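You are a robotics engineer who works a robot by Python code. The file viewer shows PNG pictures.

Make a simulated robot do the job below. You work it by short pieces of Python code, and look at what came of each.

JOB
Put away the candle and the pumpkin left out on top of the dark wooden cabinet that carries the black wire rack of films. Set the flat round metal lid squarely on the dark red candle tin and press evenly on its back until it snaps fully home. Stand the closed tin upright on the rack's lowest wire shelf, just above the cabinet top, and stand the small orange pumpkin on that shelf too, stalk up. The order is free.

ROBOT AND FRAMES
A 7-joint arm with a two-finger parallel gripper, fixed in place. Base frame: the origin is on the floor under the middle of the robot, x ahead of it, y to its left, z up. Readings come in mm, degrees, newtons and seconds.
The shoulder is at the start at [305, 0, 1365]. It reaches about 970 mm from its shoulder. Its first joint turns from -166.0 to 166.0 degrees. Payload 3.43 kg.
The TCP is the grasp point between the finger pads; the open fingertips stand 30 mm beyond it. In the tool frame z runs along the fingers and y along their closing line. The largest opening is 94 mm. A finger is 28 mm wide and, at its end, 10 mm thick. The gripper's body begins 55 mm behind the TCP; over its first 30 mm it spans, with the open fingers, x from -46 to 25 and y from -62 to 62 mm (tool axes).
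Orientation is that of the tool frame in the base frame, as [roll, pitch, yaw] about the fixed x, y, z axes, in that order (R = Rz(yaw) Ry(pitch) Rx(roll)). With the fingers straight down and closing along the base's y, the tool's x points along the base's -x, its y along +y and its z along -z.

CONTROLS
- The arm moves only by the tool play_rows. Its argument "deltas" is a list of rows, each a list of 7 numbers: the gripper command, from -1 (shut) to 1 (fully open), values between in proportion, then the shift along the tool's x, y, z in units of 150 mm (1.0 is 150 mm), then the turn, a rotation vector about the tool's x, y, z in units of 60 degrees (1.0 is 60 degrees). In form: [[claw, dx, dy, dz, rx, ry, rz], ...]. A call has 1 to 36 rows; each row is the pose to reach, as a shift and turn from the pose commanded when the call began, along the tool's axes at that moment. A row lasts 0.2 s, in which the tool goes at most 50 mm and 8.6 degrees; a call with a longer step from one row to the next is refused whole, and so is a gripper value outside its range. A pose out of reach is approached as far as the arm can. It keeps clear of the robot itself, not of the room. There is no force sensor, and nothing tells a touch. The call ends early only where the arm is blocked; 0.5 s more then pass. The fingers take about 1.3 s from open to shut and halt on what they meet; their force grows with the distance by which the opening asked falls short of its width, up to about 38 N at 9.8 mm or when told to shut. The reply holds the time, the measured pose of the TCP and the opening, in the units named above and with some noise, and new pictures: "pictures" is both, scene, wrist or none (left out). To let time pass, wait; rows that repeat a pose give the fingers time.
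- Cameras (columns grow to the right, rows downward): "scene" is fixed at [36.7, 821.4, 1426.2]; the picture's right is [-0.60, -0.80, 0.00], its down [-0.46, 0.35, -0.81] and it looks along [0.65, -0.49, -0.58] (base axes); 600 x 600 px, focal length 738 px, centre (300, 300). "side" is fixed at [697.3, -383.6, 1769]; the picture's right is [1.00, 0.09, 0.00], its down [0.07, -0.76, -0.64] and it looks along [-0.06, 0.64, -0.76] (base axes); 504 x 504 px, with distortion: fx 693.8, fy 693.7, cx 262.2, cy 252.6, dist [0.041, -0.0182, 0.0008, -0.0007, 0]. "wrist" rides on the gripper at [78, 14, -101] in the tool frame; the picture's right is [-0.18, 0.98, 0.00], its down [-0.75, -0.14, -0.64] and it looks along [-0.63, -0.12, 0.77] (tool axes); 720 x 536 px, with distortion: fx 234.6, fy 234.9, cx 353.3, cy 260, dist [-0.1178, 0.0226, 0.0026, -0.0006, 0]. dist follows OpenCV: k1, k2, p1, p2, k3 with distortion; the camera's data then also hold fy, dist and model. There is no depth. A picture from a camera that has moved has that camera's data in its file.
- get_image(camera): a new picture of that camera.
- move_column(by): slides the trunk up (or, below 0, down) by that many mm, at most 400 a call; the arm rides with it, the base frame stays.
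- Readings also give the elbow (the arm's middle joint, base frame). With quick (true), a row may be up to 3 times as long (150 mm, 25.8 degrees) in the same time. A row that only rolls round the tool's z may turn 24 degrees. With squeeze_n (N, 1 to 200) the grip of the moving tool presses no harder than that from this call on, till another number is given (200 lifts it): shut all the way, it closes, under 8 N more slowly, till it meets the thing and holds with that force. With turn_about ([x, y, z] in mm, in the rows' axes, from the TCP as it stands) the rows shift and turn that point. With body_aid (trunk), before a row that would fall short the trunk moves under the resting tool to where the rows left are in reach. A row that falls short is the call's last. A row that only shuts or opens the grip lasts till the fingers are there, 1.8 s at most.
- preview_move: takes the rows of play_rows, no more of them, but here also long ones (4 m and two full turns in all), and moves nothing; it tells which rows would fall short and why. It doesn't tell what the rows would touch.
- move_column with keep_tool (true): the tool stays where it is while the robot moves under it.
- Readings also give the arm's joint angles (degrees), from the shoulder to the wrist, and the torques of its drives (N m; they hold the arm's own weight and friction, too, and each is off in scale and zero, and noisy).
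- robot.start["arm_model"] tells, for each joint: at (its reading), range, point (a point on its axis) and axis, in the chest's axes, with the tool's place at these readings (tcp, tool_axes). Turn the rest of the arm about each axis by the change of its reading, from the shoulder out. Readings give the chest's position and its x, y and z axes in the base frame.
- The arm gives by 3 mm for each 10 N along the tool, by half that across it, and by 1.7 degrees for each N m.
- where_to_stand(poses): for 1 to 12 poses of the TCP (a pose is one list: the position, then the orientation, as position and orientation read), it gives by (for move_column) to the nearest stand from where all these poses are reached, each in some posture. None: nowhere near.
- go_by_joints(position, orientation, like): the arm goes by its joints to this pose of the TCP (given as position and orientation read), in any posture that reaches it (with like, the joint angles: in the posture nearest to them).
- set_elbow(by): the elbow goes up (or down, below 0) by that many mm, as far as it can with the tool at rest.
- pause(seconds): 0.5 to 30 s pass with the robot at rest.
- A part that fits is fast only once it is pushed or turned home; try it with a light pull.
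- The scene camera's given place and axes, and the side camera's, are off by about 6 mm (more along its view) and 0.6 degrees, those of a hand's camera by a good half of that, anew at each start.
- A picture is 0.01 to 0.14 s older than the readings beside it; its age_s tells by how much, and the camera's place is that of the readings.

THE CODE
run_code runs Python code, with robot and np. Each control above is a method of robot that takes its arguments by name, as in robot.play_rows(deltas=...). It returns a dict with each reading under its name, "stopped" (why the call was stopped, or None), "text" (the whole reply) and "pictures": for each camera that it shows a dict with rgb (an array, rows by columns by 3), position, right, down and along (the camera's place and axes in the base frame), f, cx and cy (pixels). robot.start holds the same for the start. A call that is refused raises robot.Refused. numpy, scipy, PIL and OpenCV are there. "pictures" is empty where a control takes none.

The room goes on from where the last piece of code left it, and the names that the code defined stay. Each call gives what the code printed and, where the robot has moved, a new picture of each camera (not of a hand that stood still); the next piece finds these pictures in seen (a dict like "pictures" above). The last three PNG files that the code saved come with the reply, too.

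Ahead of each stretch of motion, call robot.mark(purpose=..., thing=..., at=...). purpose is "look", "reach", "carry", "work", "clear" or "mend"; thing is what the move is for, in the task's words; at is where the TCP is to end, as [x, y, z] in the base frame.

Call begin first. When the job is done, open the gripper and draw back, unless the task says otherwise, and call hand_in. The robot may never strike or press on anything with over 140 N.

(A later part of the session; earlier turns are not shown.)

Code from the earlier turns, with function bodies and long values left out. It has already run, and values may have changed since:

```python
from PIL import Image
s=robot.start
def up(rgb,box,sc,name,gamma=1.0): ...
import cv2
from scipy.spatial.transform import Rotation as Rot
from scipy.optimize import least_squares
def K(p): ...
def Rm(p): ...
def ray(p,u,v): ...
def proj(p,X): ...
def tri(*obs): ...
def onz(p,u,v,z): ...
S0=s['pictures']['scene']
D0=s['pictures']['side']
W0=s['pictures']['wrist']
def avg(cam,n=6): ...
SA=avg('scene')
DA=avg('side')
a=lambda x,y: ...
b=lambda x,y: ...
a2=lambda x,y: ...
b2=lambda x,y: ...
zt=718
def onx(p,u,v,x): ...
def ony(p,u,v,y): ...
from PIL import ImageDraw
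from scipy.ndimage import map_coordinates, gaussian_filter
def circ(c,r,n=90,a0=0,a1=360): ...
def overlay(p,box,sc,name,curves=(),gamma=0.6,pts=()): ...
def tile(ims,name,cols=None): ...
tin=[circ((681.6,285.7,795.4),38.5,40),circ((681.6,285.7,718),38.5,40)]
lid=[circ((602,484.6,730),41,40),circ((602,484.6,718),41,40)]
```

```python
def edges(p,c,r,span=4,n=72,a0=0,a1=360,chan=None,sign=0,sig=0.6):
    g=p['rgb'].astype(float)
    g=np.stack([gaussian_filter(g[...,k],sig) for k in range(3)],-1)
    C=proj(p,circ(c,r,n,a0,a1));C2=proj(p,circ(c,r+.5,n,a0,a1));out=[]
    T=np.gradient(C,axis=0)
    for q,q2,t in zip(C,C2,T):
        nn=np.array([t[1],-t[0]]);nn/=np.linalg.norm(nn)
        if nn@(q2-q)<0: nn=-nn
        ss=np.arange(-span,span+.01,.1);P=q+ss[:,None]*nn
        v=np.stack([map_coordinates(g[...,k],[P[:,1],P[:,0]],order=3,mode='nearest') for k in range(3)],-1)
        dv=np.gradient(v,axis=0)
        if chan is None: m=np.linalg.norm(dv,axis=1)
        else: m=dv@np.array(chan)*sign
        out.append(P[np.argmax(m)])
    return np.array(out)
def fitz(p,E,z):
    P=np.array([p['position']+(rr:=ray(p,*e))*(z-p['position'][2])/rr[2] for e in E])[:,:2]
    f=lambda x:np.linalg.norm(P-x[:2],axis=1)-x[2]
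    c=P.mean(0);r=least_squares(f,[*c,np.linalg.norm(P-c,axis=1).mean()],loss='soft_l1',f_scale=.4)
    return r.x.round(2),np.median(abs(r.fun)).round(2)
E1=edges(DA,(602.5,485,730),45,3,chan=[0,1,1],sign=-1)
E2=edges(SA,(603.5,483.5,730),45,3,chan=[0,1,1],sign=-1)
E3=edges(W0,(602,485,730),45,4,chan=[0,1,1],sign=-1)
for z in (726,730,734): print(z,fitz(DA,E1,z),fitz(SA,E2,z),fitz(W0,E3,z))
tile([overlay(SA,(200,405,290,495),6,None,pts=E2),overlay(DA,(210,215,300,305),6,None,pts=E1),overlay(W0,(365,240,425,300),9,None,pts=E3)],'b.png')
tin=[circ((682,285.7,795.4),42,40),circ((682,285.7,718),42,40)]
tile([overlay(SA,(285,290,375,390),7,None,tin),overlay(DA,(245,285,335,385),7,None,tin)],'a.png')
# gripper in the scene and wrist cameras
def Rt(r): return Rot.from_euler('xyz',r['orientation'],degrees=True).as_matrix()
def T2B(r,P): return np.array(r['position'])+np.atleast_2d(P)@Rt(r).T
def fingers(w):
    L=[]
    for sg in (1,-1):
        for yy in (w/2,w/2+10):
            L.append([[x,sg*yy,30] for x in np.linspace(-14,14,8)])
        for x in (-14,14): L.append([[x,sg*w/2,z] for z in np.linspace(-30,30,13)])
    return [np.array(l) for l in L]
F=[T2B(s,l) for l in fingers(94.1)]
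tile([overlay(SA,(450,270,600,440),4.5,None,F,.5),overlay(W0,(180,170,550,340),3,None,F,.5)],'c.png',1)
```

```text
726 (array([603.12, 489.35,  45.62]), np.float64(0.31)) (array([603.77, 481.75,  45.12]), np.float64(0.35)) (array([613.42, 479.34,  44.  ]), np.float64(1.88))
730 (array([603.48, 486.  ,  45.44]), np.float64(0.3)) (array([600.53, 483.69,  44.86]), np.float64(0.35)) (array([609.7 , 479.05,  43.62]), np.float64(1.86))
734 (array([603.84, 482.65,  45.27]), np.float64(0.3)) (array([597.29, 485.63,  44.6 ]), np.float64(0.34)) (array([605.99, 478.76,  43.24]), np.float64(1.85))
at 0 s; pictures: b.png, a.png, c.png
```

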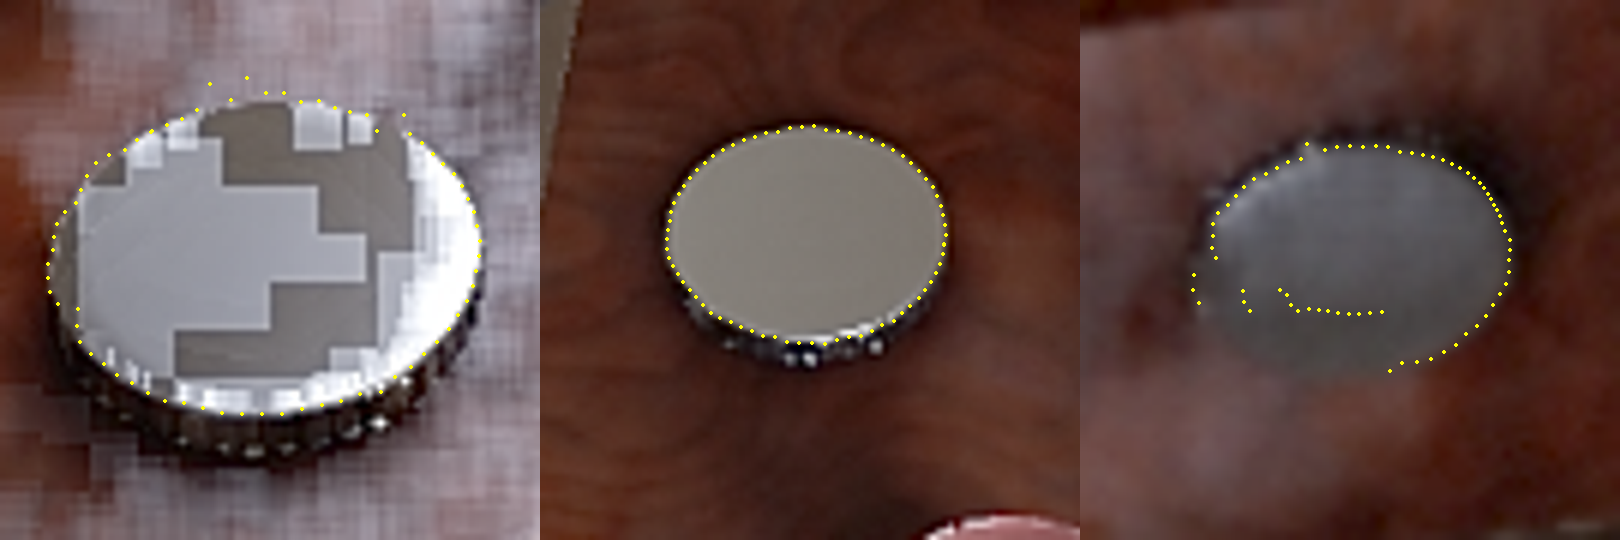

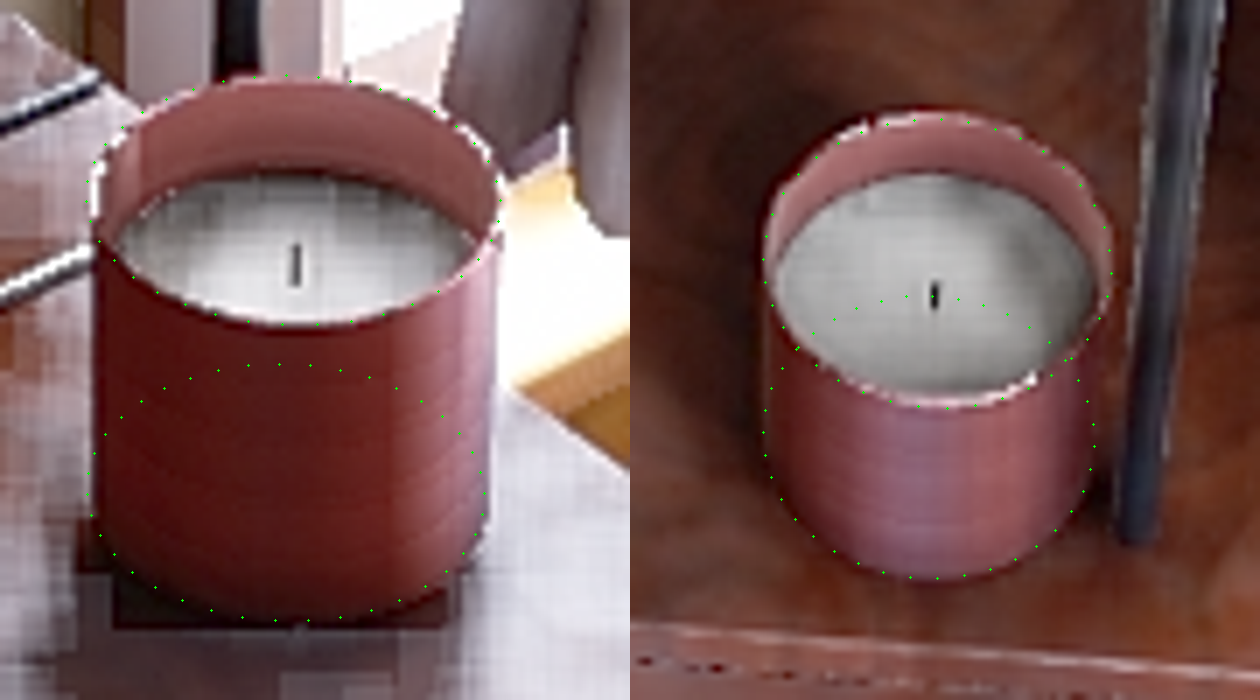

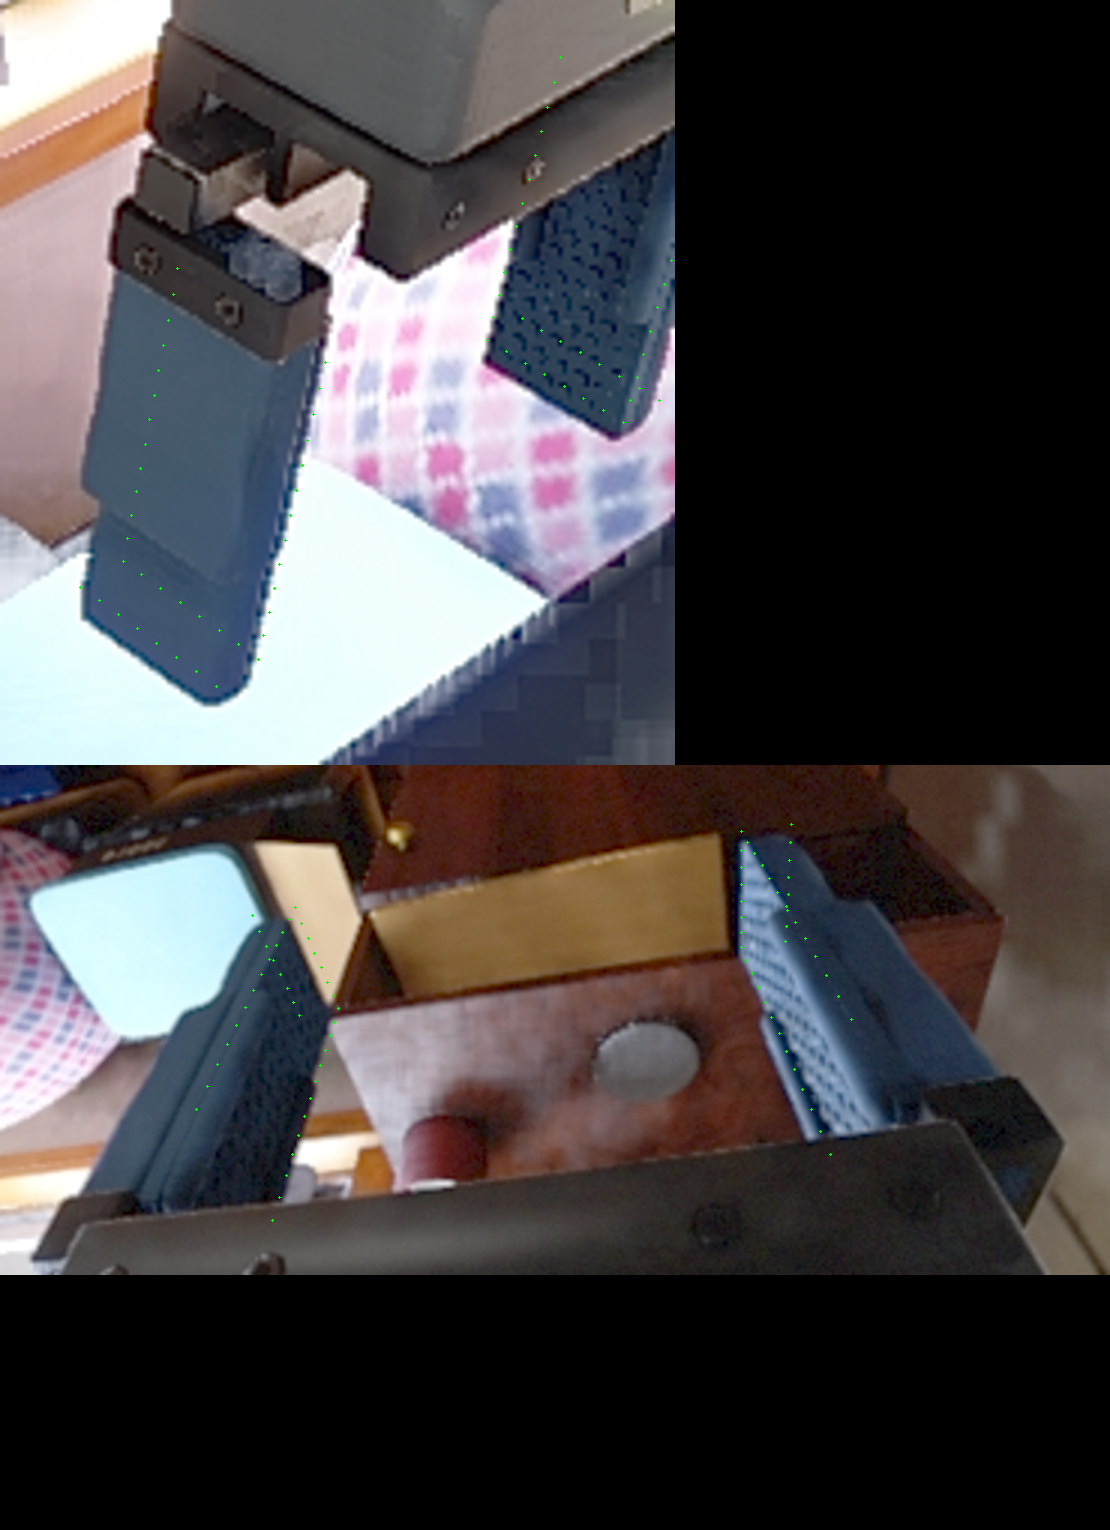

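```python
print('curtain knot',tri((S0,405,172),(D0,398,470)))
am=s['arm_model']
def FK(q,chest=None,axes=None):
    chest=np.array(s['chest position'] if chest is None else chest);A=np.array(s['chest axes'] if axes is None else axes).T
    R=np.eye(3);t=np.zeros(3);pts=[]
    for i in range(7):
        p=np.array(am['point'][i]);ax=np.array(am['axis'][i]);ax=ax/np.linalg.norm(ax)
        pts.append(R@p+t)
        Ri=Rot.from_rotvec(ax*np.radians(q[i]-am['at'][i])).as_matrix()
        t=t+R@(p-Ri@p);R=R@Ri
    tcp=R@np.array(am['tcp'])+t
    return chest+A@tcp, A@R@np.array(am['tool_axes']).T, chest+np.array(pts)@A.T
print(FK(s['joint angles']))
R0=np.diag([-1.,1,-1])
def ori(tilt,yaw=0): return Rot.from_euler('z',yaw,degrees=True).as_matrix()@Rot.from_euler('y',-tilt,degrees=True).as_matrix()@R0
print(ori(30).round(2))
eul=lambda R:Rot.from_matrix(R).as_euler('xyz',degrees=True).round(2).tolist()
def pose(contact,tilt,yaw=0,dz=0):
    R=ori(tilt,yaw);return np.array(contact,float)-dz*R[:,2],R
P={'lid':pose((602,485,724),20,0,28),'lidon':pose((682,286,800),20,0,28),'tin':pose((682,286,755),52,0,17),'tinshelf':pose((817,430,800),52,0,17),
 'pump':pose((681,667,742),45,25,15),'pump0':pose((681,667,742),45,0,15),'pumpshelf':pose((817,520,785),45,0,15)}
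for k,(p,R) in P.items(): print(k,p.round(),robot.where_to_stand(poses=[[*p.tolist(),*eul(R)]])['text'])
print(robot.where_to_stand(poses=[[*p.tolist(),*eul(R)] for k,(p,R) in P.items()]))
```

```text
curtain knot (array([8.374e+02, 5.000e-01, 8.816e+02]), [array([-3.1, -1.6]), array([-3.7,  2.6])])
(array([ 254.03799209,  422.62365471, 1092.6068934 ]), array([[-0.9999959 ,  0.00346235,  0.00658786],
       [ 0.00359596,  0.99996865,  0.00922737],
       [-0.00657009,  0.00923819, -0.99987629]]), array([[3.05057500e+02, 1.05050000e+00, 1.46470212e+03],
       [3.05107465e+02, 1.01037645e+00, 1.36469766e+03],
       [3.82717365e+02, 6.85656421e+01, 1.30141370e+03],
       [5.41693257e+02, 2.57545089e+02, 1.15984724e+03],
       [4.54893884e+02, 3.34029009e+02, 1.19470692e+03],
       [2.52716960e+02, 4.20745596e+02, 1.29764270e+03],
       [2.53111955e+02, 4.21389438e+02, 1.22763085e+03]]))
[[-0.87  0.    0.5 ]
 [ 0.    1.    0.  ]
 [-0.5   0.   -0.87]]
lid [592. 485. 750.] by: -200.0
lidon [672. 286. 826.] by: 0.0
tin [669. 286. 765.] by: 0.0
tinshelf [804. 430. 810.] by: -200.0
pump [671. 663. 753.] by: -400.0
pump0 [670. 667. 753.] by: -400.0
pumpshelf [806. 520. 796.] by: -400.0
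{'stopped': None, 'text': 'by: -400.0', 'by': -400.0, 'pictures': {}}
at 0 s; pictures: scene, wrist, side
```

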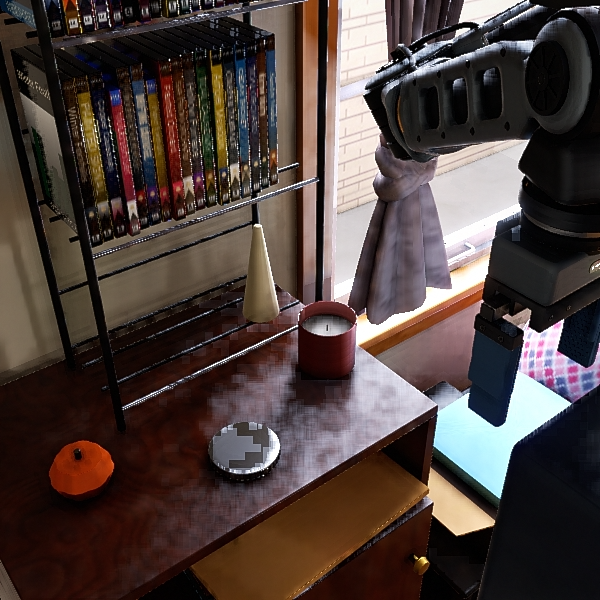

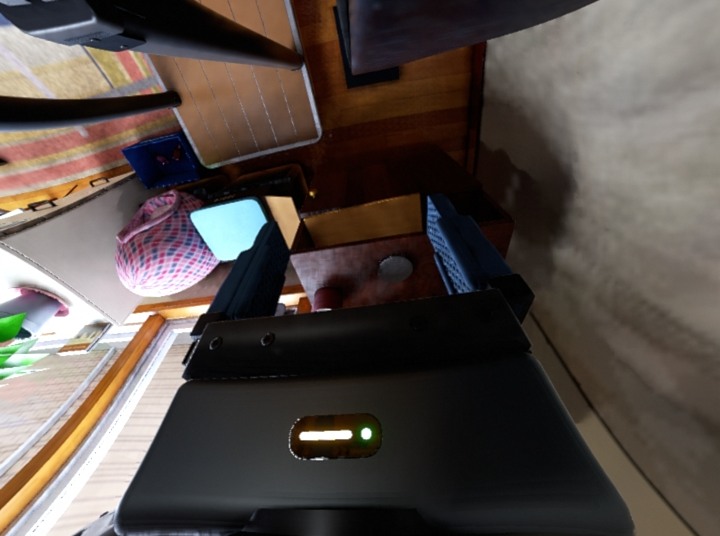

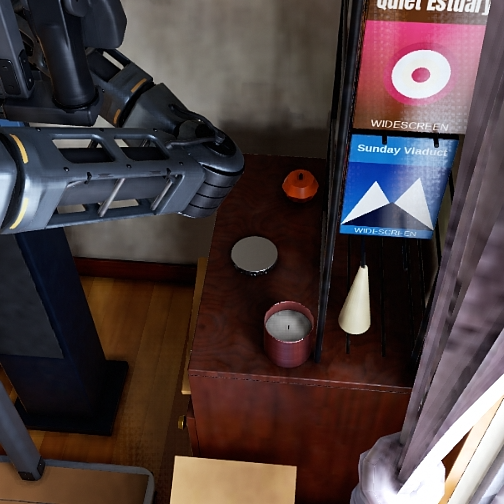

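```python
from scipy.spatial.transform import Slerp
rng_=np.array(am['range'])
def ikstep(q,p,R,chest):
    q0=np.array(q,float)
    def f(x):
        t,Rr,_=FK(x,chest);return np.r_[(t-p),Rot.from_matrix(Rr@R.T).as_rotvec()*300,0.05*(x-q0)]
    r=least_squares(f,np.clip(q0,rng_[:,0]+.01,rng_[:,1]-.01),bounds=(rng_[:,0],rng_[:,1]))
    return r.x,np.linalg.norm(r.fun[:6])
def sim(q,p0,Rs,p1,R1,chest,n=8):
    sl=Slerp([0,1],Rot.from_matrix([Rs,R1]));e=0
    for t in np.linspace(0,1,n+1)[1:]:
        q,err=ikstep(q,p0+(p1-p0)*t,sl(t).as_matrix(),chest);e=max(e,err)
    return q,e
for dz in (-200,-300):
    ch=np.array(s['chest position']);q=s['joint angles']
    p=np.array(s['position']);R=Rt(s)
    p1=np.array([545,485,830.-dz]);R1=ori(20)
    q,e=sim(q,p,R,p1,R1,ch);print(dz,'pre',q.round(),round(e,1),FK(q,ch)[2][3].round())
    ch=ch+[0,0,dz];p=p1+[0,0,dz];R=R1
    for k in ['lid','lidon','tin','tinshelf','pump0','pumpshelf']:
        q,e=sim(q,p,R,*P[k],ch);p,R=P[k];print('  ',k,q.round(),round(e,1),FK(q,ch)[2][3].round(),FK(q,ch)[2][5].round())
```

```text
-200 pre [ -20.   69.  -92.  104. -128.  104.  -59.] 0.0 [ 644.  168. 1218.]
   lid [ -18.   65.  -98.   94. -134.   93.  -65.] 0.0 [639. 149. 991.] [522. 485. 943.]
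   lidon [  15.   73. -102.  122. -130.   96.  -72.] 0.0 [ 684.  -63. 1038.] [ 602.  286. 1019.]
   tin [   4.   73. -125.  121. -164.  105.  -50.] 0.0 [ 686.    6. 1028.] [507. 286. 892.]
   tinshelf [  -9.   78. -111.   91. -153.   88.  -66.] 0.0 [ 686.   98. 1068.] [642. 430. 937.]
   pump0 [ -55.   70.  -98.   33. -141.   76.  -75.] 0.1 [ 490.  333. 1025.] [525. 667. 898.]
   pumpshelf [ -22.   75. -104.   70. -145.   81.  -74.] 0.0 [ 651.  179. 1054.] [661. 520. 941.]
-300 pre [ -21.   75.  -84.  107. -119.  112.  -58.] 0.0 [ 655.  179. 1267.]
   lid [ -17.   71.  -90.  101. -126.  102.  -64.] 0.0 [657. 152. 935.] [522. 485. 943.]
   lidon [  14.   76.  -89.  126. -120.  106.  -73.] 0.0 [694. -58. 969.] [ 602.  286. 1019.]
   tin [   7.   77. -113.  131. -158.  113.  -58.] 0.0 [695. -13. 959.] [507. 286. 892.]
   tinshelf [  -6.   82. -101.   98. -149.   96.  -73.] 0.0 [ 697.   81. 1001.] [642. 430. 937.]
   pump0 [ -47.   77.  -93.   50. -143.   89.  -76.] 0.0 [542. 315. 970.] [525. 667. 898.]
   pumpshelf [ -19.   80.  -95.   78. -143.   90.  -80.] 0.0 [668. 164. 992.] [661. 520. 941.]
at 0 s; pictures: none, as the robot has not moved
```

```python
def readings(n=8):
    rs=[robot.get_image(camera='wrist') for _ in range(n)]
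    return rs
rs=readings(6)
print([k for k in rs[0]])
if 'position' in rs[0]:
    print(np.array([r['position']+r['orientation'] for r in rs]))
WA=dict(rs[-1]['pictures']['wrist']);WA['rgb']=np.mean([r['pictures']['wrist']['rgb'] for r in rs],0)
class C: pass
cmd=C();cmd.p=np.array(s['position'],float);cmd.R=ori(0);cmd.g=1.0
LOG=[]
def mkrows(way,v=40,w=6.5,hold=0,ease=True,nmin=2):
    # way: list of (p,R,g); smooth path through them from the commanded pose
    ps=[cmd.p]+[np.array(x[0],float) for x in way];Rs=[cmd.R]+[x[1] for x in way];gs=[cmd.g]+[x[2] for x in way]
    L=[0]
    for i in range(1,len(ps)):
        L.append(L[-1]+max(np.linalg.norm(ps[i]-ps[i-1])/v,np.degrees(Rot.from_matrix(Rs[i-1].T@Rs[i]).magnitude())/w,1e-3))
    L=np.array(L);n=max(nmin,int(np.ceil(L[-1]))+(2 if ease and L[-1]>2 else 0))
    vel=np.ones(n)
    if ease and n>=5: vel[[0,-1]]=.35;vel[[1,-2]]=.7
    ts=np.cumsum(vel)/vel.sum()*L[-1];ts[-1]=L[-1]
    sl=Slerp(L,Rot.from_matrix(Rs));rows=[]
    for t in ts:
        p=np.array([np.interp(t,L,[q[k] for q in ps]) for k in range(3)]);R=sl(min(t,L[-1])).as_matrix()
        rows.append([float(np.interp(t,L,gs)),*(cmd.R.T@(p-cmd.p)/150),*(np.degrees(Rot.from_matrix(cmd.R.T@R).as_rotvec())/60)])
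    rows+=[rows[-1]]*hold
    return [[float(x) for x in r] for r in rows]
def show(r):
    print('t',r['time_s'],'pos',r['position'],'ori',r['orientation'],'w',r['gripper_width'],'elbow',r['elbow'],'stopped',r['stopped'])
    print('  q',r['joint angles'],'tau',r['joint torques'])
    print('  err',(np.array(r['position'])-cmd.p).round(1),np.degrees(Rot.from_matrix(Rt(r)@cmd.R.T).as_rotvec()).round(2))
def go(way,v=40,w=6.5,hold=0,ease=True,nmin=2,**kw):
    rows=mkrows(way,v,w,hold,ease,nmin)
    r=robot.play_rows(deltas=rows,**kw)
    cmd.p=np.array(way[-1][0],float);cmd.R=way[-1][1];cmd.g=way[-1][2]
    LOG.append(r);show(r);return r
way=[((545,485,1075),ori(20),1)]
print(robot.preview_move(deltas=mkrows(way))['text'])
```

```text
['stopped', 'text', 'taken', 'pictures']
every row is in reach
at 0 s; pictures: scene, wrist, side
```

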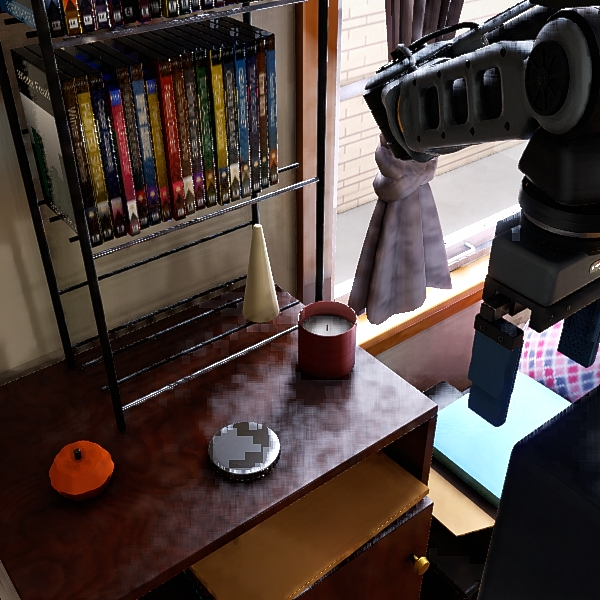

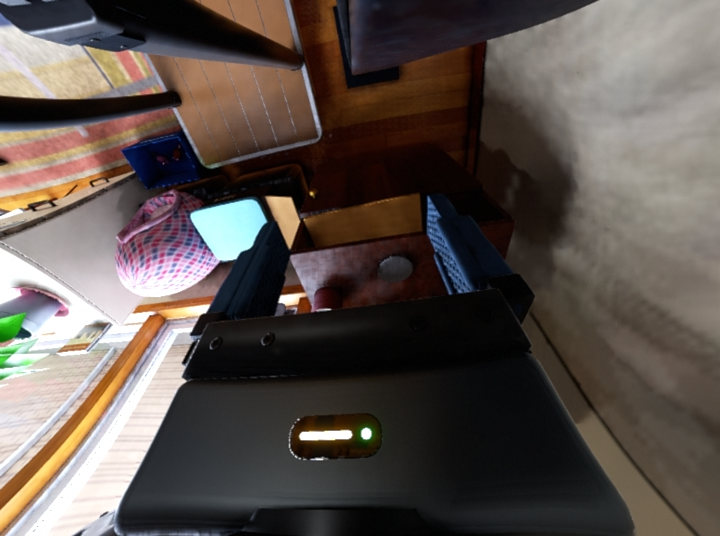

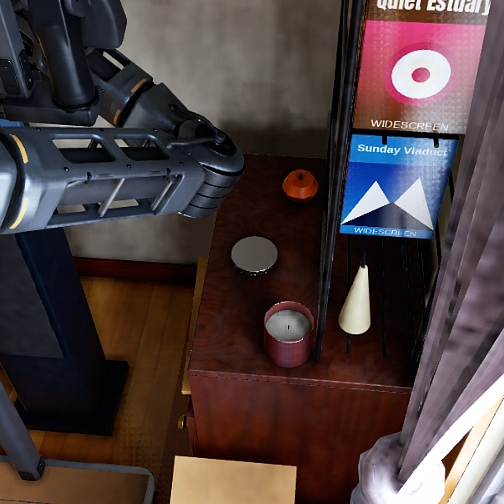

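```python
def snap(n=5):
    out={}
    for c in ('scene','side','wrist'):
        ps=[robot.get_image(camera=c)['pictures'][c] for _ in range(n)]
        p=dict(ps[-1]);p['rgb']=np.mean([q['rgb'] for q in ps],0)
        p['pos_all']=np.array([q['position'] for q in ps])
        for k in ('position','right','down','along'): p[k]=np.mean([q[k] for q in ps],0)
        out[c]=p
    return out
V={}
V['start']=dict(snap(),r=s)
print(V['start']['wrist']['pos_all'])
robot.mark(purpose='reach',thing='metal lid',at=[592,485,750])
r=go(way)
V['hi']=dict(snap(),r=r)
```

```text
[[ 183.9  445.8 1188.6]
 [ 183.9  445.8 1188.6]
 [ 183.9  445.8 1188.6]
 [ 183.9  445.8 1188.6]
 [ 183.9  445.8 1188.6]]
t 3.3 pos [542.2, 483.2, 1075.4] ori [179.9, 20.1, -180.0] w 94.1 elbow [665.0, 180.0, 1323.6] stopped None
  q [-21.0, 85.9, -99.2, 109.5, -112.8, 95.9, -48.5] tau [0.39, 20.92, 10.59, 0.46, -0.14, 0.33, -0.05]
  err [-2.8 -1.8  0.4] [ 0.09 -0.1   0.03]
at 3 s; pictures: scene, wrist, side
```

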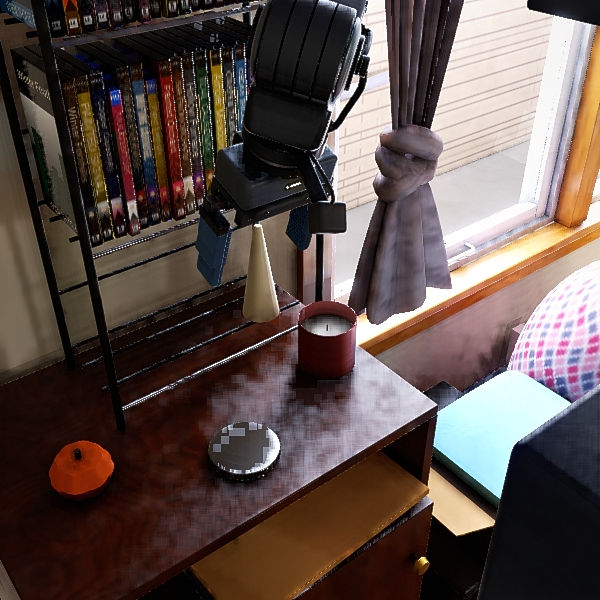

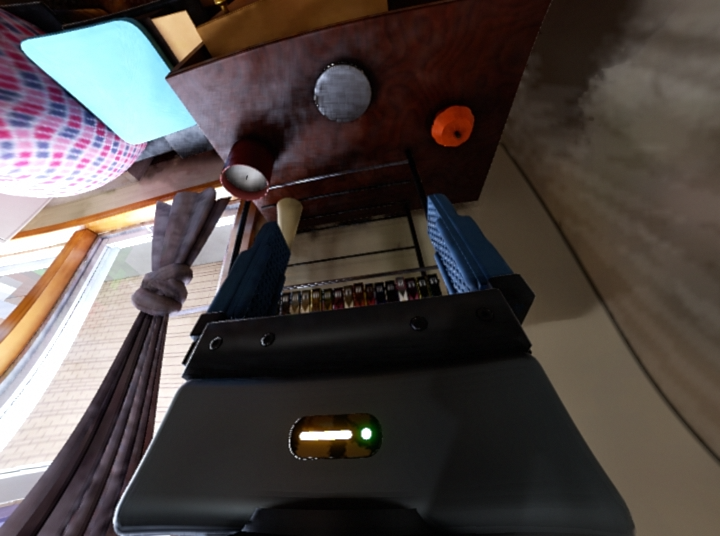

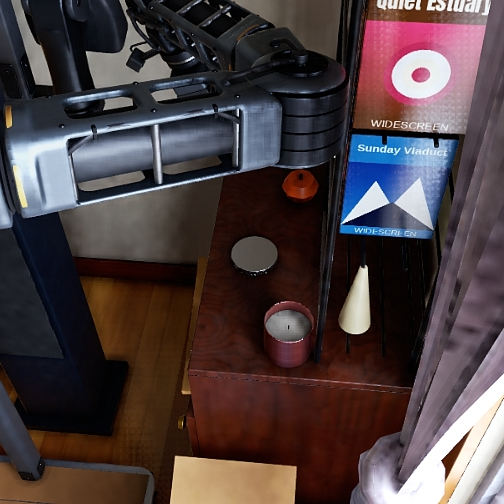

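```python
print(r['chest position'],r['chest axes'])
r=robot.move_column(by=-250)
cmd.p=cmd.p+[0,0,-250]
show(r);print(r['chest position'],r['chest axes'],r['trunk travel left (down, up)'])
V['pre']=dict(snap(),r=r)
up(V['pre']['wrist']['rgb'],(140,60,560,340),3.3,'a.png',0.6)
```

```text
[314.9, 13.4, 1357.9] [[1.0, -0.0001, -0.0077], [0.0, 1.0, -0.0094], [0.0077, 0.0094, 0.9999]]
t 6.7 pos [542.2, 482.7, 826.6] ori [179.9, 20.1, -180.0] w 94.1 elbow [666.6, 180.8, 1075.6] stopped None
  q [-21.0, 85.7, -99.2, 109.0, -113.0, 95.7, -48.9] tau [0.55, 21.25, 10.39, 0.3, -0.34, 0.17, 0.05]
  err [-2.8 -2.3  1.6] [ 0.09 -0.1   0.03]
[313.4, 9.3, 1109.7] [[1.0, -0.0001, -0.0077], [0.0, 1.0, -0.0093], [0.0077, 0.0093, 0.9999]] [-224.0, 266.0]
at 7 s; pictures: scene, wrist, side, a.png
```

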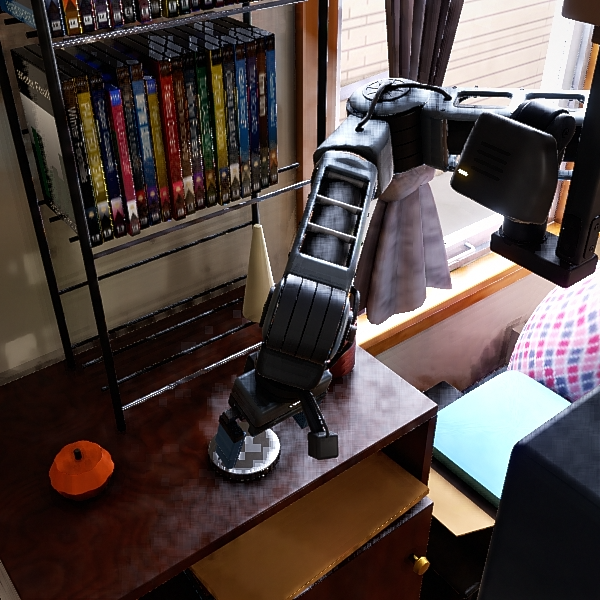

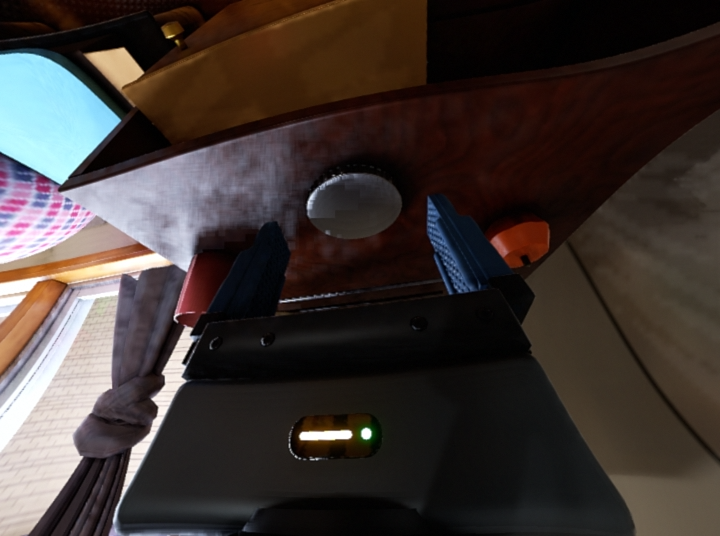

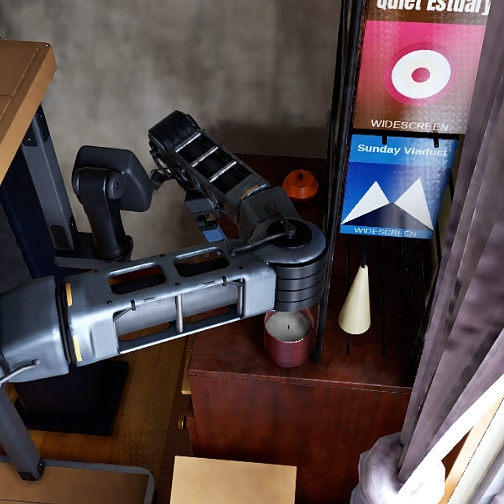

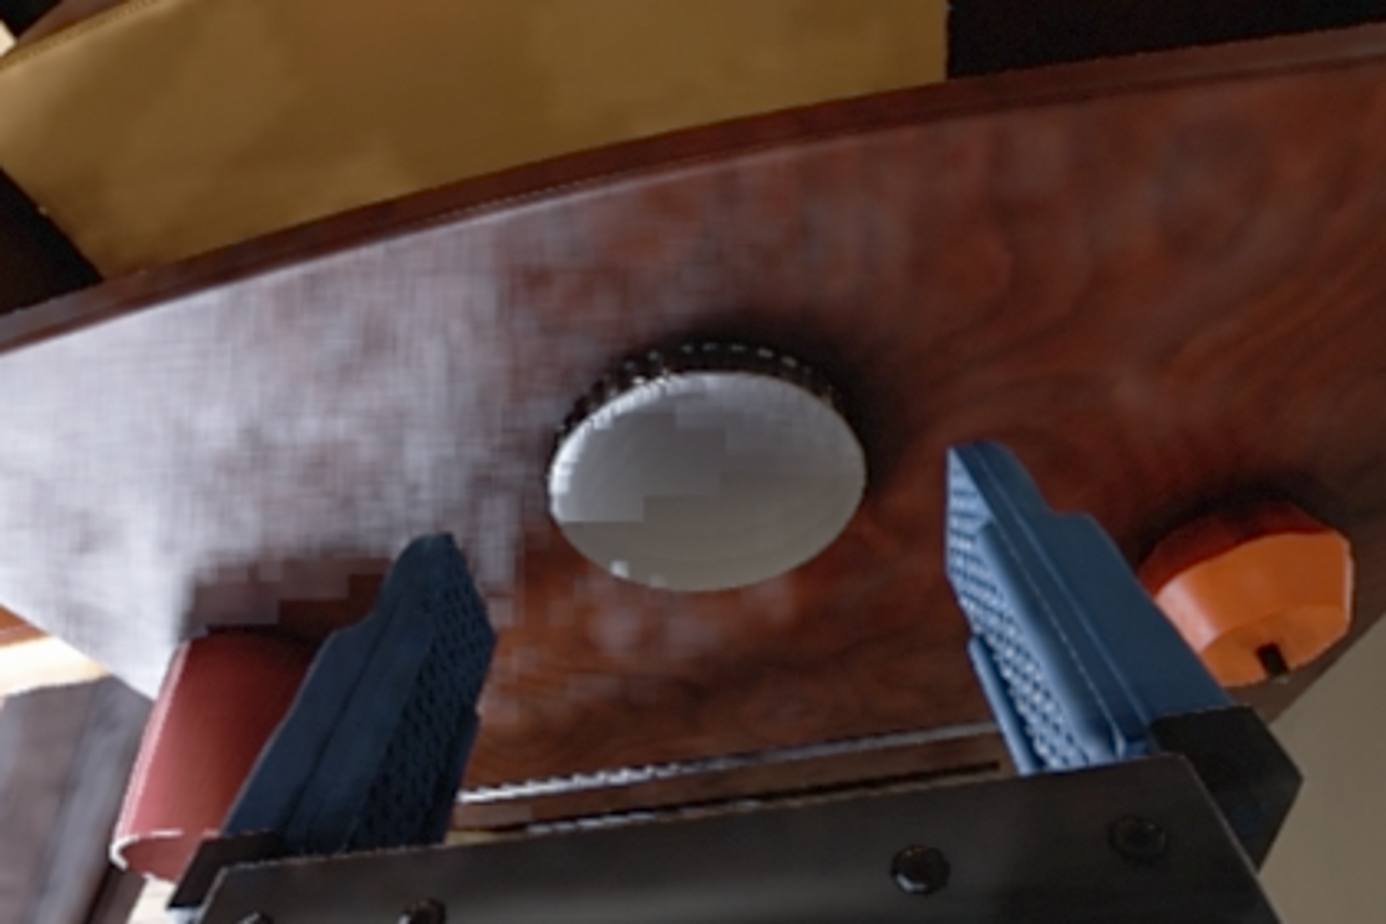

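```python
def zoom(p,c,half=20,sc=10,gamma=.6,pts=(),curves=()):
    box=(int(c[0]-half),int(c[1]-half),int(c[0]+half),int(c[1]+half))
    im=overlay(p,box,sc,None,curves,gamma,pts);d=ImageDraw.Draw(im)
    for u in range(-(-box[0]//5)*5,box[2],5):
        x=(u+.5-box[0])*sc;d.line([x,0,x,6],fill=(0,255,255))
        if u%10==0:d.text((x-8,8),str(u),fill=(0,255,255))
    for v in range(-(-box[1]//5)*5,box[3],5):
        y=(v+.5-box[1])*sc;d.line([0,y,6,y],fill=(0,255,255))
        if v%10==0:d.text((8,y-5),str(v),fill=(0,255,255))
    return im
Wh=V['hi']['wrist'];Wp=V['pre']['wrist']
tile([zoom(Wh,(166,76)),zoom(Wh,(456,130)),zoom(Wh,(245,180),30,400/60),zoom(Wp,(62,188)),zoom(Wp,(525,255)),zoom(Wp,(126,88)),zoom(Wh,(198,26)),zoom(Wp,(175,32)),zoom(Wp,(420,75))],'a.png',3)
tile([zoom(Wp,(278,238),25,12,.45),zoom(Wp,(438,215),25,12,.5),zoom(Wh,(278,238),25,12,.45),zoom(WA,(278,238),25,12,.45)],'b.png',2)
tile([zoom(SA,(436,408)),zoom(SA,(77,455)),zoom(SA,(327,327)),zoom(SA,(425,490)),zoom(SA,(420,565)),zoom(DA,(189,369)),zoom(DA,(300,177)),zoom(DA,(288,325)),zoom(DA,(183,405))],'c.png',3)
```

```text
at 7 s; pictures: a.png, b.png, c.png
```

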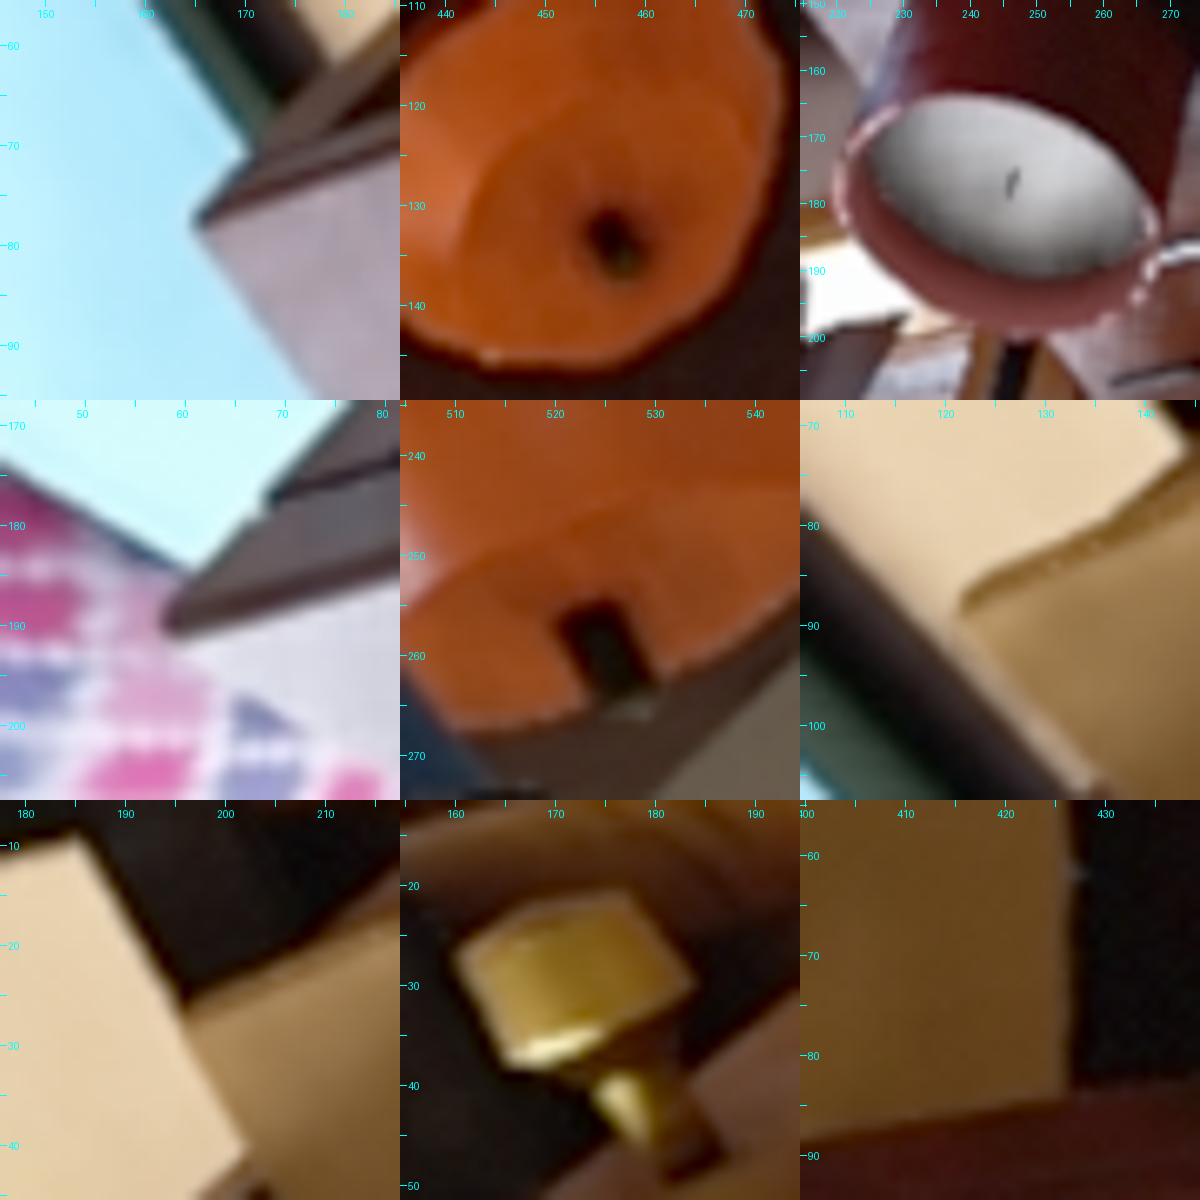

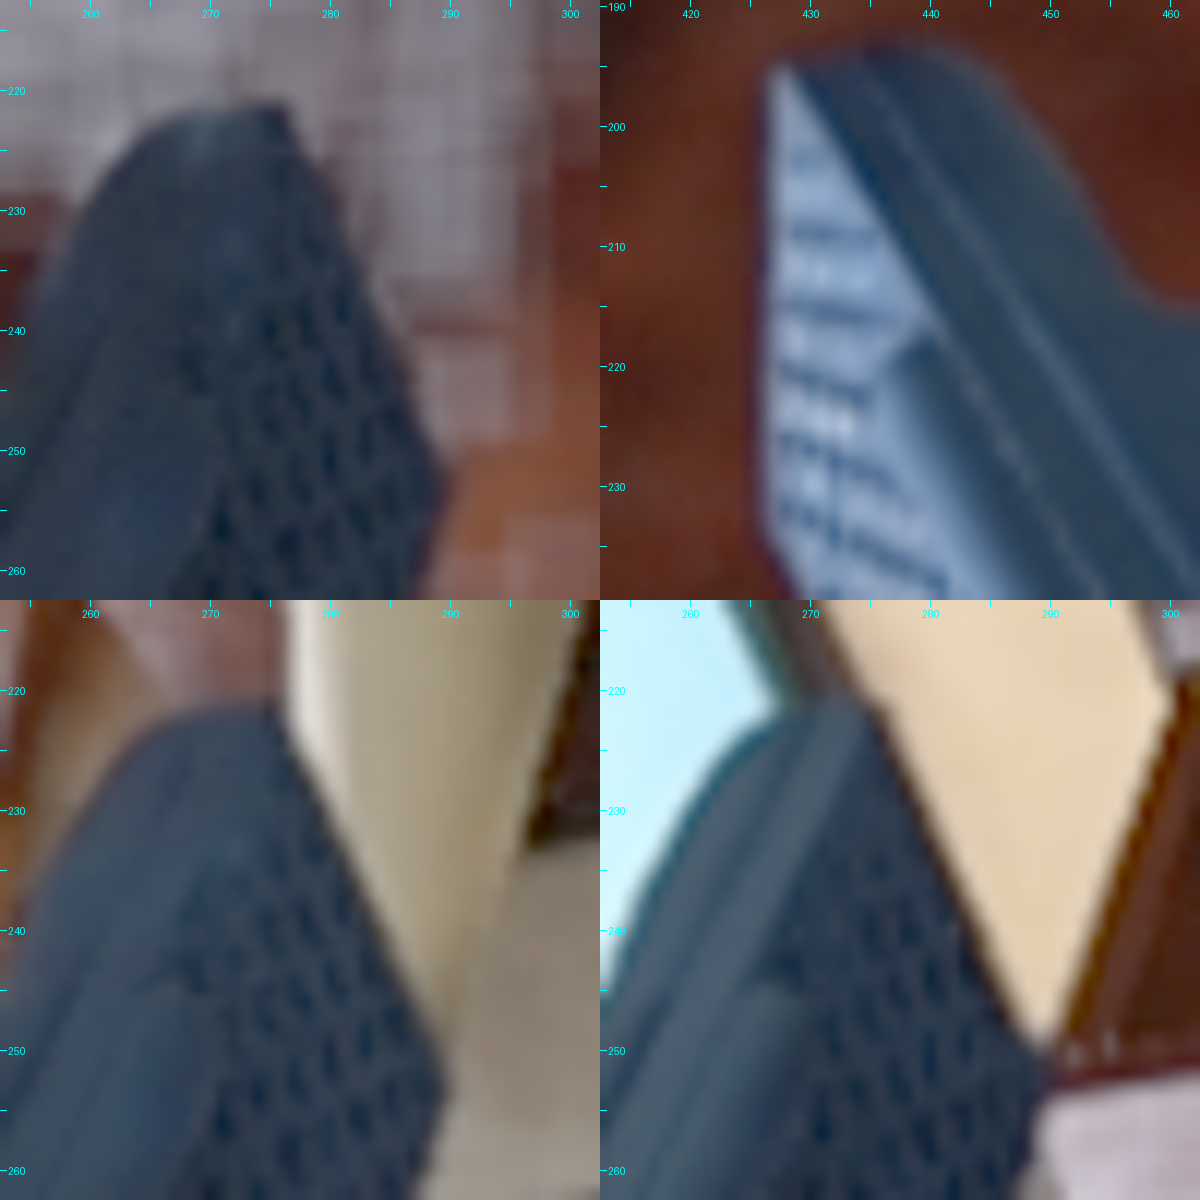

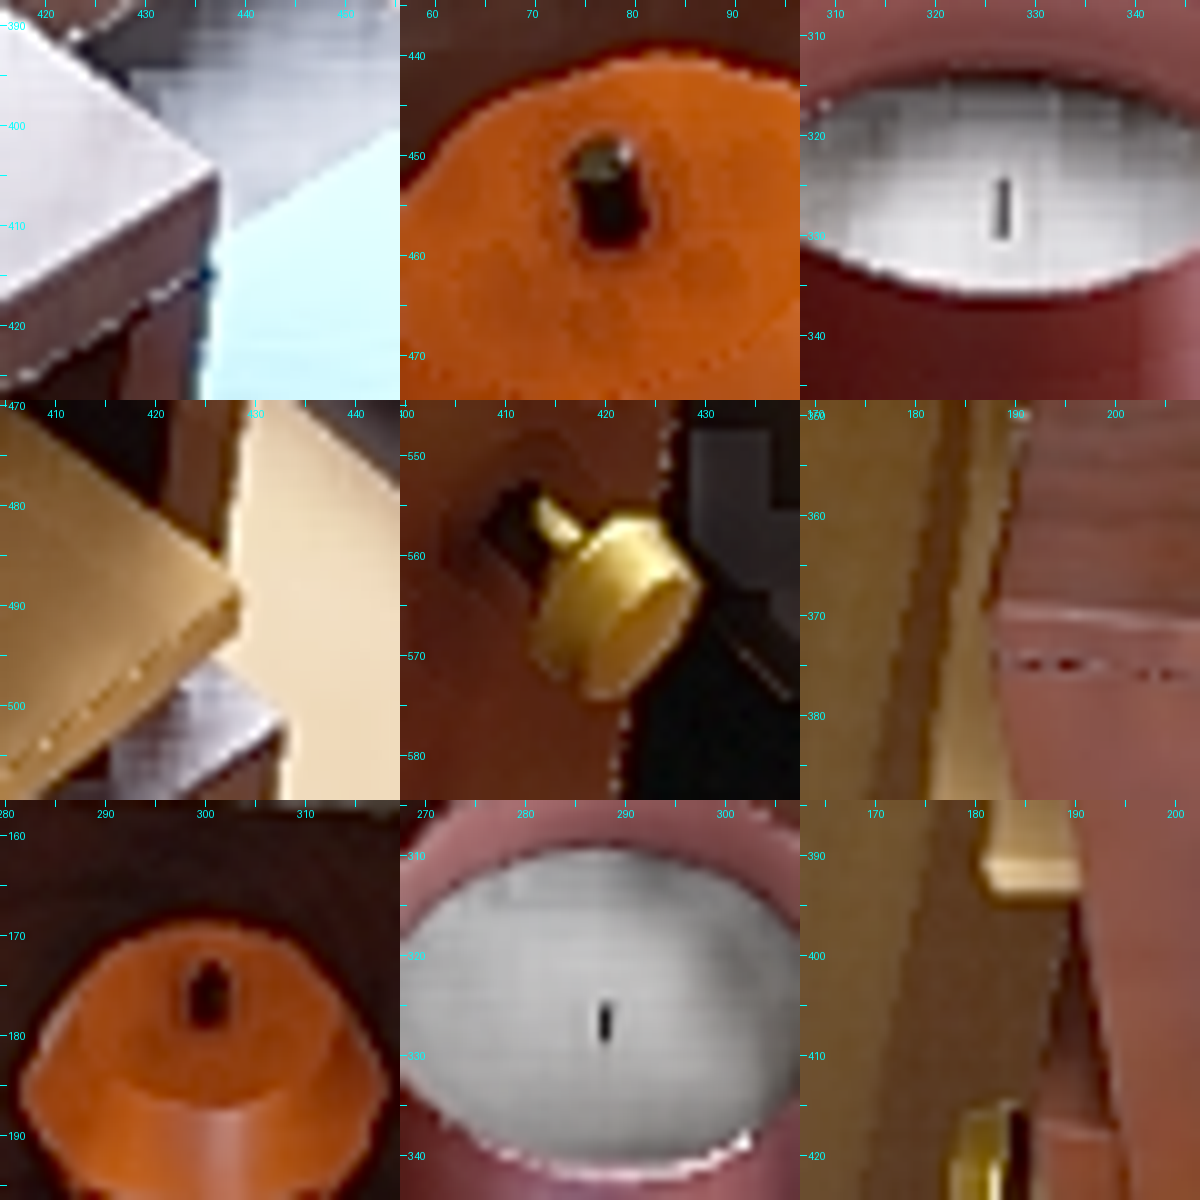

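```python
def corr(p,e):
    q=dict(p);R=Rm(p)
    q['position']=np.array(p['position'])+R.T@e[:3]
    R2=Rot.from_rotvec(np.radians(e[3:])).as_matrix()@R
    q['right'],q['down'],q['along']=R2;return q
def toolcam(p,r):
    q=dict(p);R=Rt(r);q['position']=R.T@(p['position']-np.array(r['position']))
    for k in('right','down','along'):q[k]=R.T@p[k]
    return q
for k in V: 
    t=toolcam(V[k]['wrist'],V[k]['r']);print(t['position'].round(2),t['along'].round(4))
WT=toolcam(Wh,V['hi']['r'])
for k in('position','right','down','along'): WT[k]=np.mean([toolcam(V[j]['wrist'],V[j]['r'])[k] for j in V],0)
CAMS={'S':(SA,'S'),'D':(DA,'D'),'W0':(WA,'W'),'Wh':(Wh,'W'),'Wp':(Wp,'W'),'WT':(WT,'W')}
PTS={'corner':{'S':(437.3,404.8),'D':(188.0,369.0),'Wh':(164.6,78.2),'Wp':(57.5,191.2),'W0':(289.2,254.6)},
 'stalk':{'S':(76.6,450.4),'D':(300.5,173.8),'Wh':(457.8,135.6),'Wp':(527,265)},
 'wick':{'S':(326.8,327.3),'D':(288,326.7),'Wh':(246.3,177.2)},
 'board':{'S':(428.4,488.0),'D':(180.8,390.2),'Wh':(196.2,27.8),'Wp':(121.5,89.3)}}
Eh=edges(Wh,(602,485,730),45,7,chan=[0,1,1],sign=-1)
Ep=edges(Wp,(602,485,730),45,8,chan=[0,1,1],sign=-1)
print(fitz(Wh,Eh,730),fitz(Wp,Ep,730))
ch=fitz(Wh,Eh,730)[0];cp=fitz(Wp,Ep,730)[0]
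Eh=edges(Wh,(*ch[:2],730),ch[2],2,chan=[0,1,1],sign=-1)
Ep=edges(Wp,(*cp[:2],730),cp[2],2,chan=[0,1,1],sign=-1)
tile([zoom(Wh,(343,92),40,8,pts=Eh),zoom(Wp,(354,202),55,640/110,pts=Ep)],'a.png')
CIR={'lid':{'S':E2,'D':E1,'Wh':Eh,'Wp':Ep}}
FING={(1,-1):(276.3,221.2),(-1,-1):(289.8,252.5),(1,1):(426.8,194.8),(-1,1):(426.3,233.5)}
def rays(p,E):
    d=np.array(p.get('dist',np.zeros(5)),float)
    xy=cv2.undistortPointsIter(np.array(E,float)[:,None,:],K(p),d,None,None,(3,50,1e-9))[:,0]
    return np.c_[xy,np.ones(len(xy))]@Rm(p)
def circres(p,E,c,r):
    def rad(E):
        R=rays(p,E);P=p['position']+R*((c[2]-p['position'][2])/R[:,2])[:,None];return np.linalg.norm(P[:,:2]-c[:2],axis=1)
    d=rad(E);g=np.hypot(rad(E+[.1,0])-d,rad(E+[0,.1])-d)/.1
    return (d-r)/g
INIT={'lid':[602,485,730,45],'tin':[682,286,795,42]}
def bundle(verbose=True):
    pn=list(PTS);cn=list(CIR);wn=[k for k in CAMS if CAMS[k][1]=='W' and k!='WT']
    x0=np.r_[np.zeros(18),13.5,30,47,np.concatenate([tri(*[(CAMS[c][0],*uv) for c,uv in PTS[n].items()])[0] for n in pn]),np.concatenate([INIT[n] for n in cn]),np.zeros(6*len(wn))]
    o=21+3*len(pn);o2=o+4*len(cn)
    def f(x,det=False):
        e={'S':x[:6],'D':x[6:12],'W':x[12:18]}
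        cam={k:corr(p,e[t]+(x[o2+6*wn.index(k):][:6] if k in wn else 0)) for k,(p,t) in CAMS.items()}
        res={'prior':np.r_[x[:6]/[4,4,6,.4,.4,.4],x[6:12]/[4,4,6,.4,.4,.4],x[12:18]/[2.5,2.5,3.5,.25,.25,.25],(x[18:21]-[13.5,30,47.05])/[1,.5,.25],x[o2:]/np.tile([.3,.3,.3,.06,.06,.06],len(wn))]}
        for i,n in enumerate(pn):
            res[n]=np.concatenate([(proj(cam[c],x[21+3*i:24+3*i])[0]-uv)/.5 for c,uv in PTS[n].items()])
        for i,n in enumerate(cn):
            cc=x[o+4*i:o+4*i+4]
            for c,E in CIR[n].items(): res[n+c]=circres(cam[c],E,cc[:3],cc[3])/.4*np.sqrt(min(1,10/len(E)))
        res['fing']=np.concatenate([(proj(cam['WT'],[a*x[18],b*x[20],x[19]])[0]-uv)/.5 for (a,b),uv in FING.items()])
        return res if det else np.concatenate(list(res.values()))
    r=least_squares(f,x0,loss='soft_l1',f_scale=1.5,x_scale=1.)
    x=r.x;sd=np.sqrt(np.diag(np.linalg.inv(r.jac.T@r.jac)))
    out={'S':x[:6],'D':x[6:12],'W':x[12:18],'fing':x[18:21]}
    for i,n in enumerate(pn): out[n]=x[21+3*i:24+3*i]
    for i,n in enumerate(cn): out[n]=x[o+4*i:o+4*i+4];print(n,'sd',sd[o+4*i:o+4*i+4].round(2))
    for k,v in out.items(): print(k,v.round(2))
    if verbose:
        for k,v in f(x,True).items(): print(' res',k,v.round(1) if len(v)<14 else np.sqrt(np.mean(v**2)).round(2))
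    return out
B=bundle()
```

```text
[  78.     14.06 -101.46] [-0.6317 -0.1168  0.7663]
[  77.21   15.58 -100.64] [-0.6322 -0.1188  0.7657]
[ 77.12  16.37 -99.43] [-0.631  -0.1179  0.7667]
(array([608.6 , 477.39,  45.91]), np.float64(0.29)) (array([613.16, 481.29,  47.69]), np.float64(1.69))
lid sd [1.11 0.57 1.13 0.17]
S [-0.5  -2.45 -0.42 -0.35 -0.19 -0.56]
D [-1.41 -0.03  4.29 -0.06 -0.01  0.12]
W [-1.57 -1.09  0.9  -0.24 -0.39 -0.13]
fing [13.36 29.91 47.12]
corner [514.13 221.9  726.23]
stalk [681.12 661.69 784.92]
wick [680.56 282.22 788.44]
board [487.61 249.69 599.92]
lid [602.93 480.58 738.78  44.89]
 res prior 0.56
 res corner [ 0.  -0.3 -0.7  0.3  0.  -0.8  0.3  0.1  0.   1.2]
 res stalk [ 0.3 -0.9  0.   0.5  0.5  0.6  0.4 -1. ]
 res wick [ 0.2 -0.7 -0.1  0.2  0.7 -0.6]
 res board [-0.2  0.3  1.2 -0.3 -1.1  0.3 -0.  -0.3]
 res lidS 0.84
 res lidD 0.19
 res lidWh 0.43
 res lidWp 0.22
 res fing [-0.6 -0.8  1.   1.6 -0.4  0.9  0.2 -2.2]
at 7 s; pictures: a.png
```

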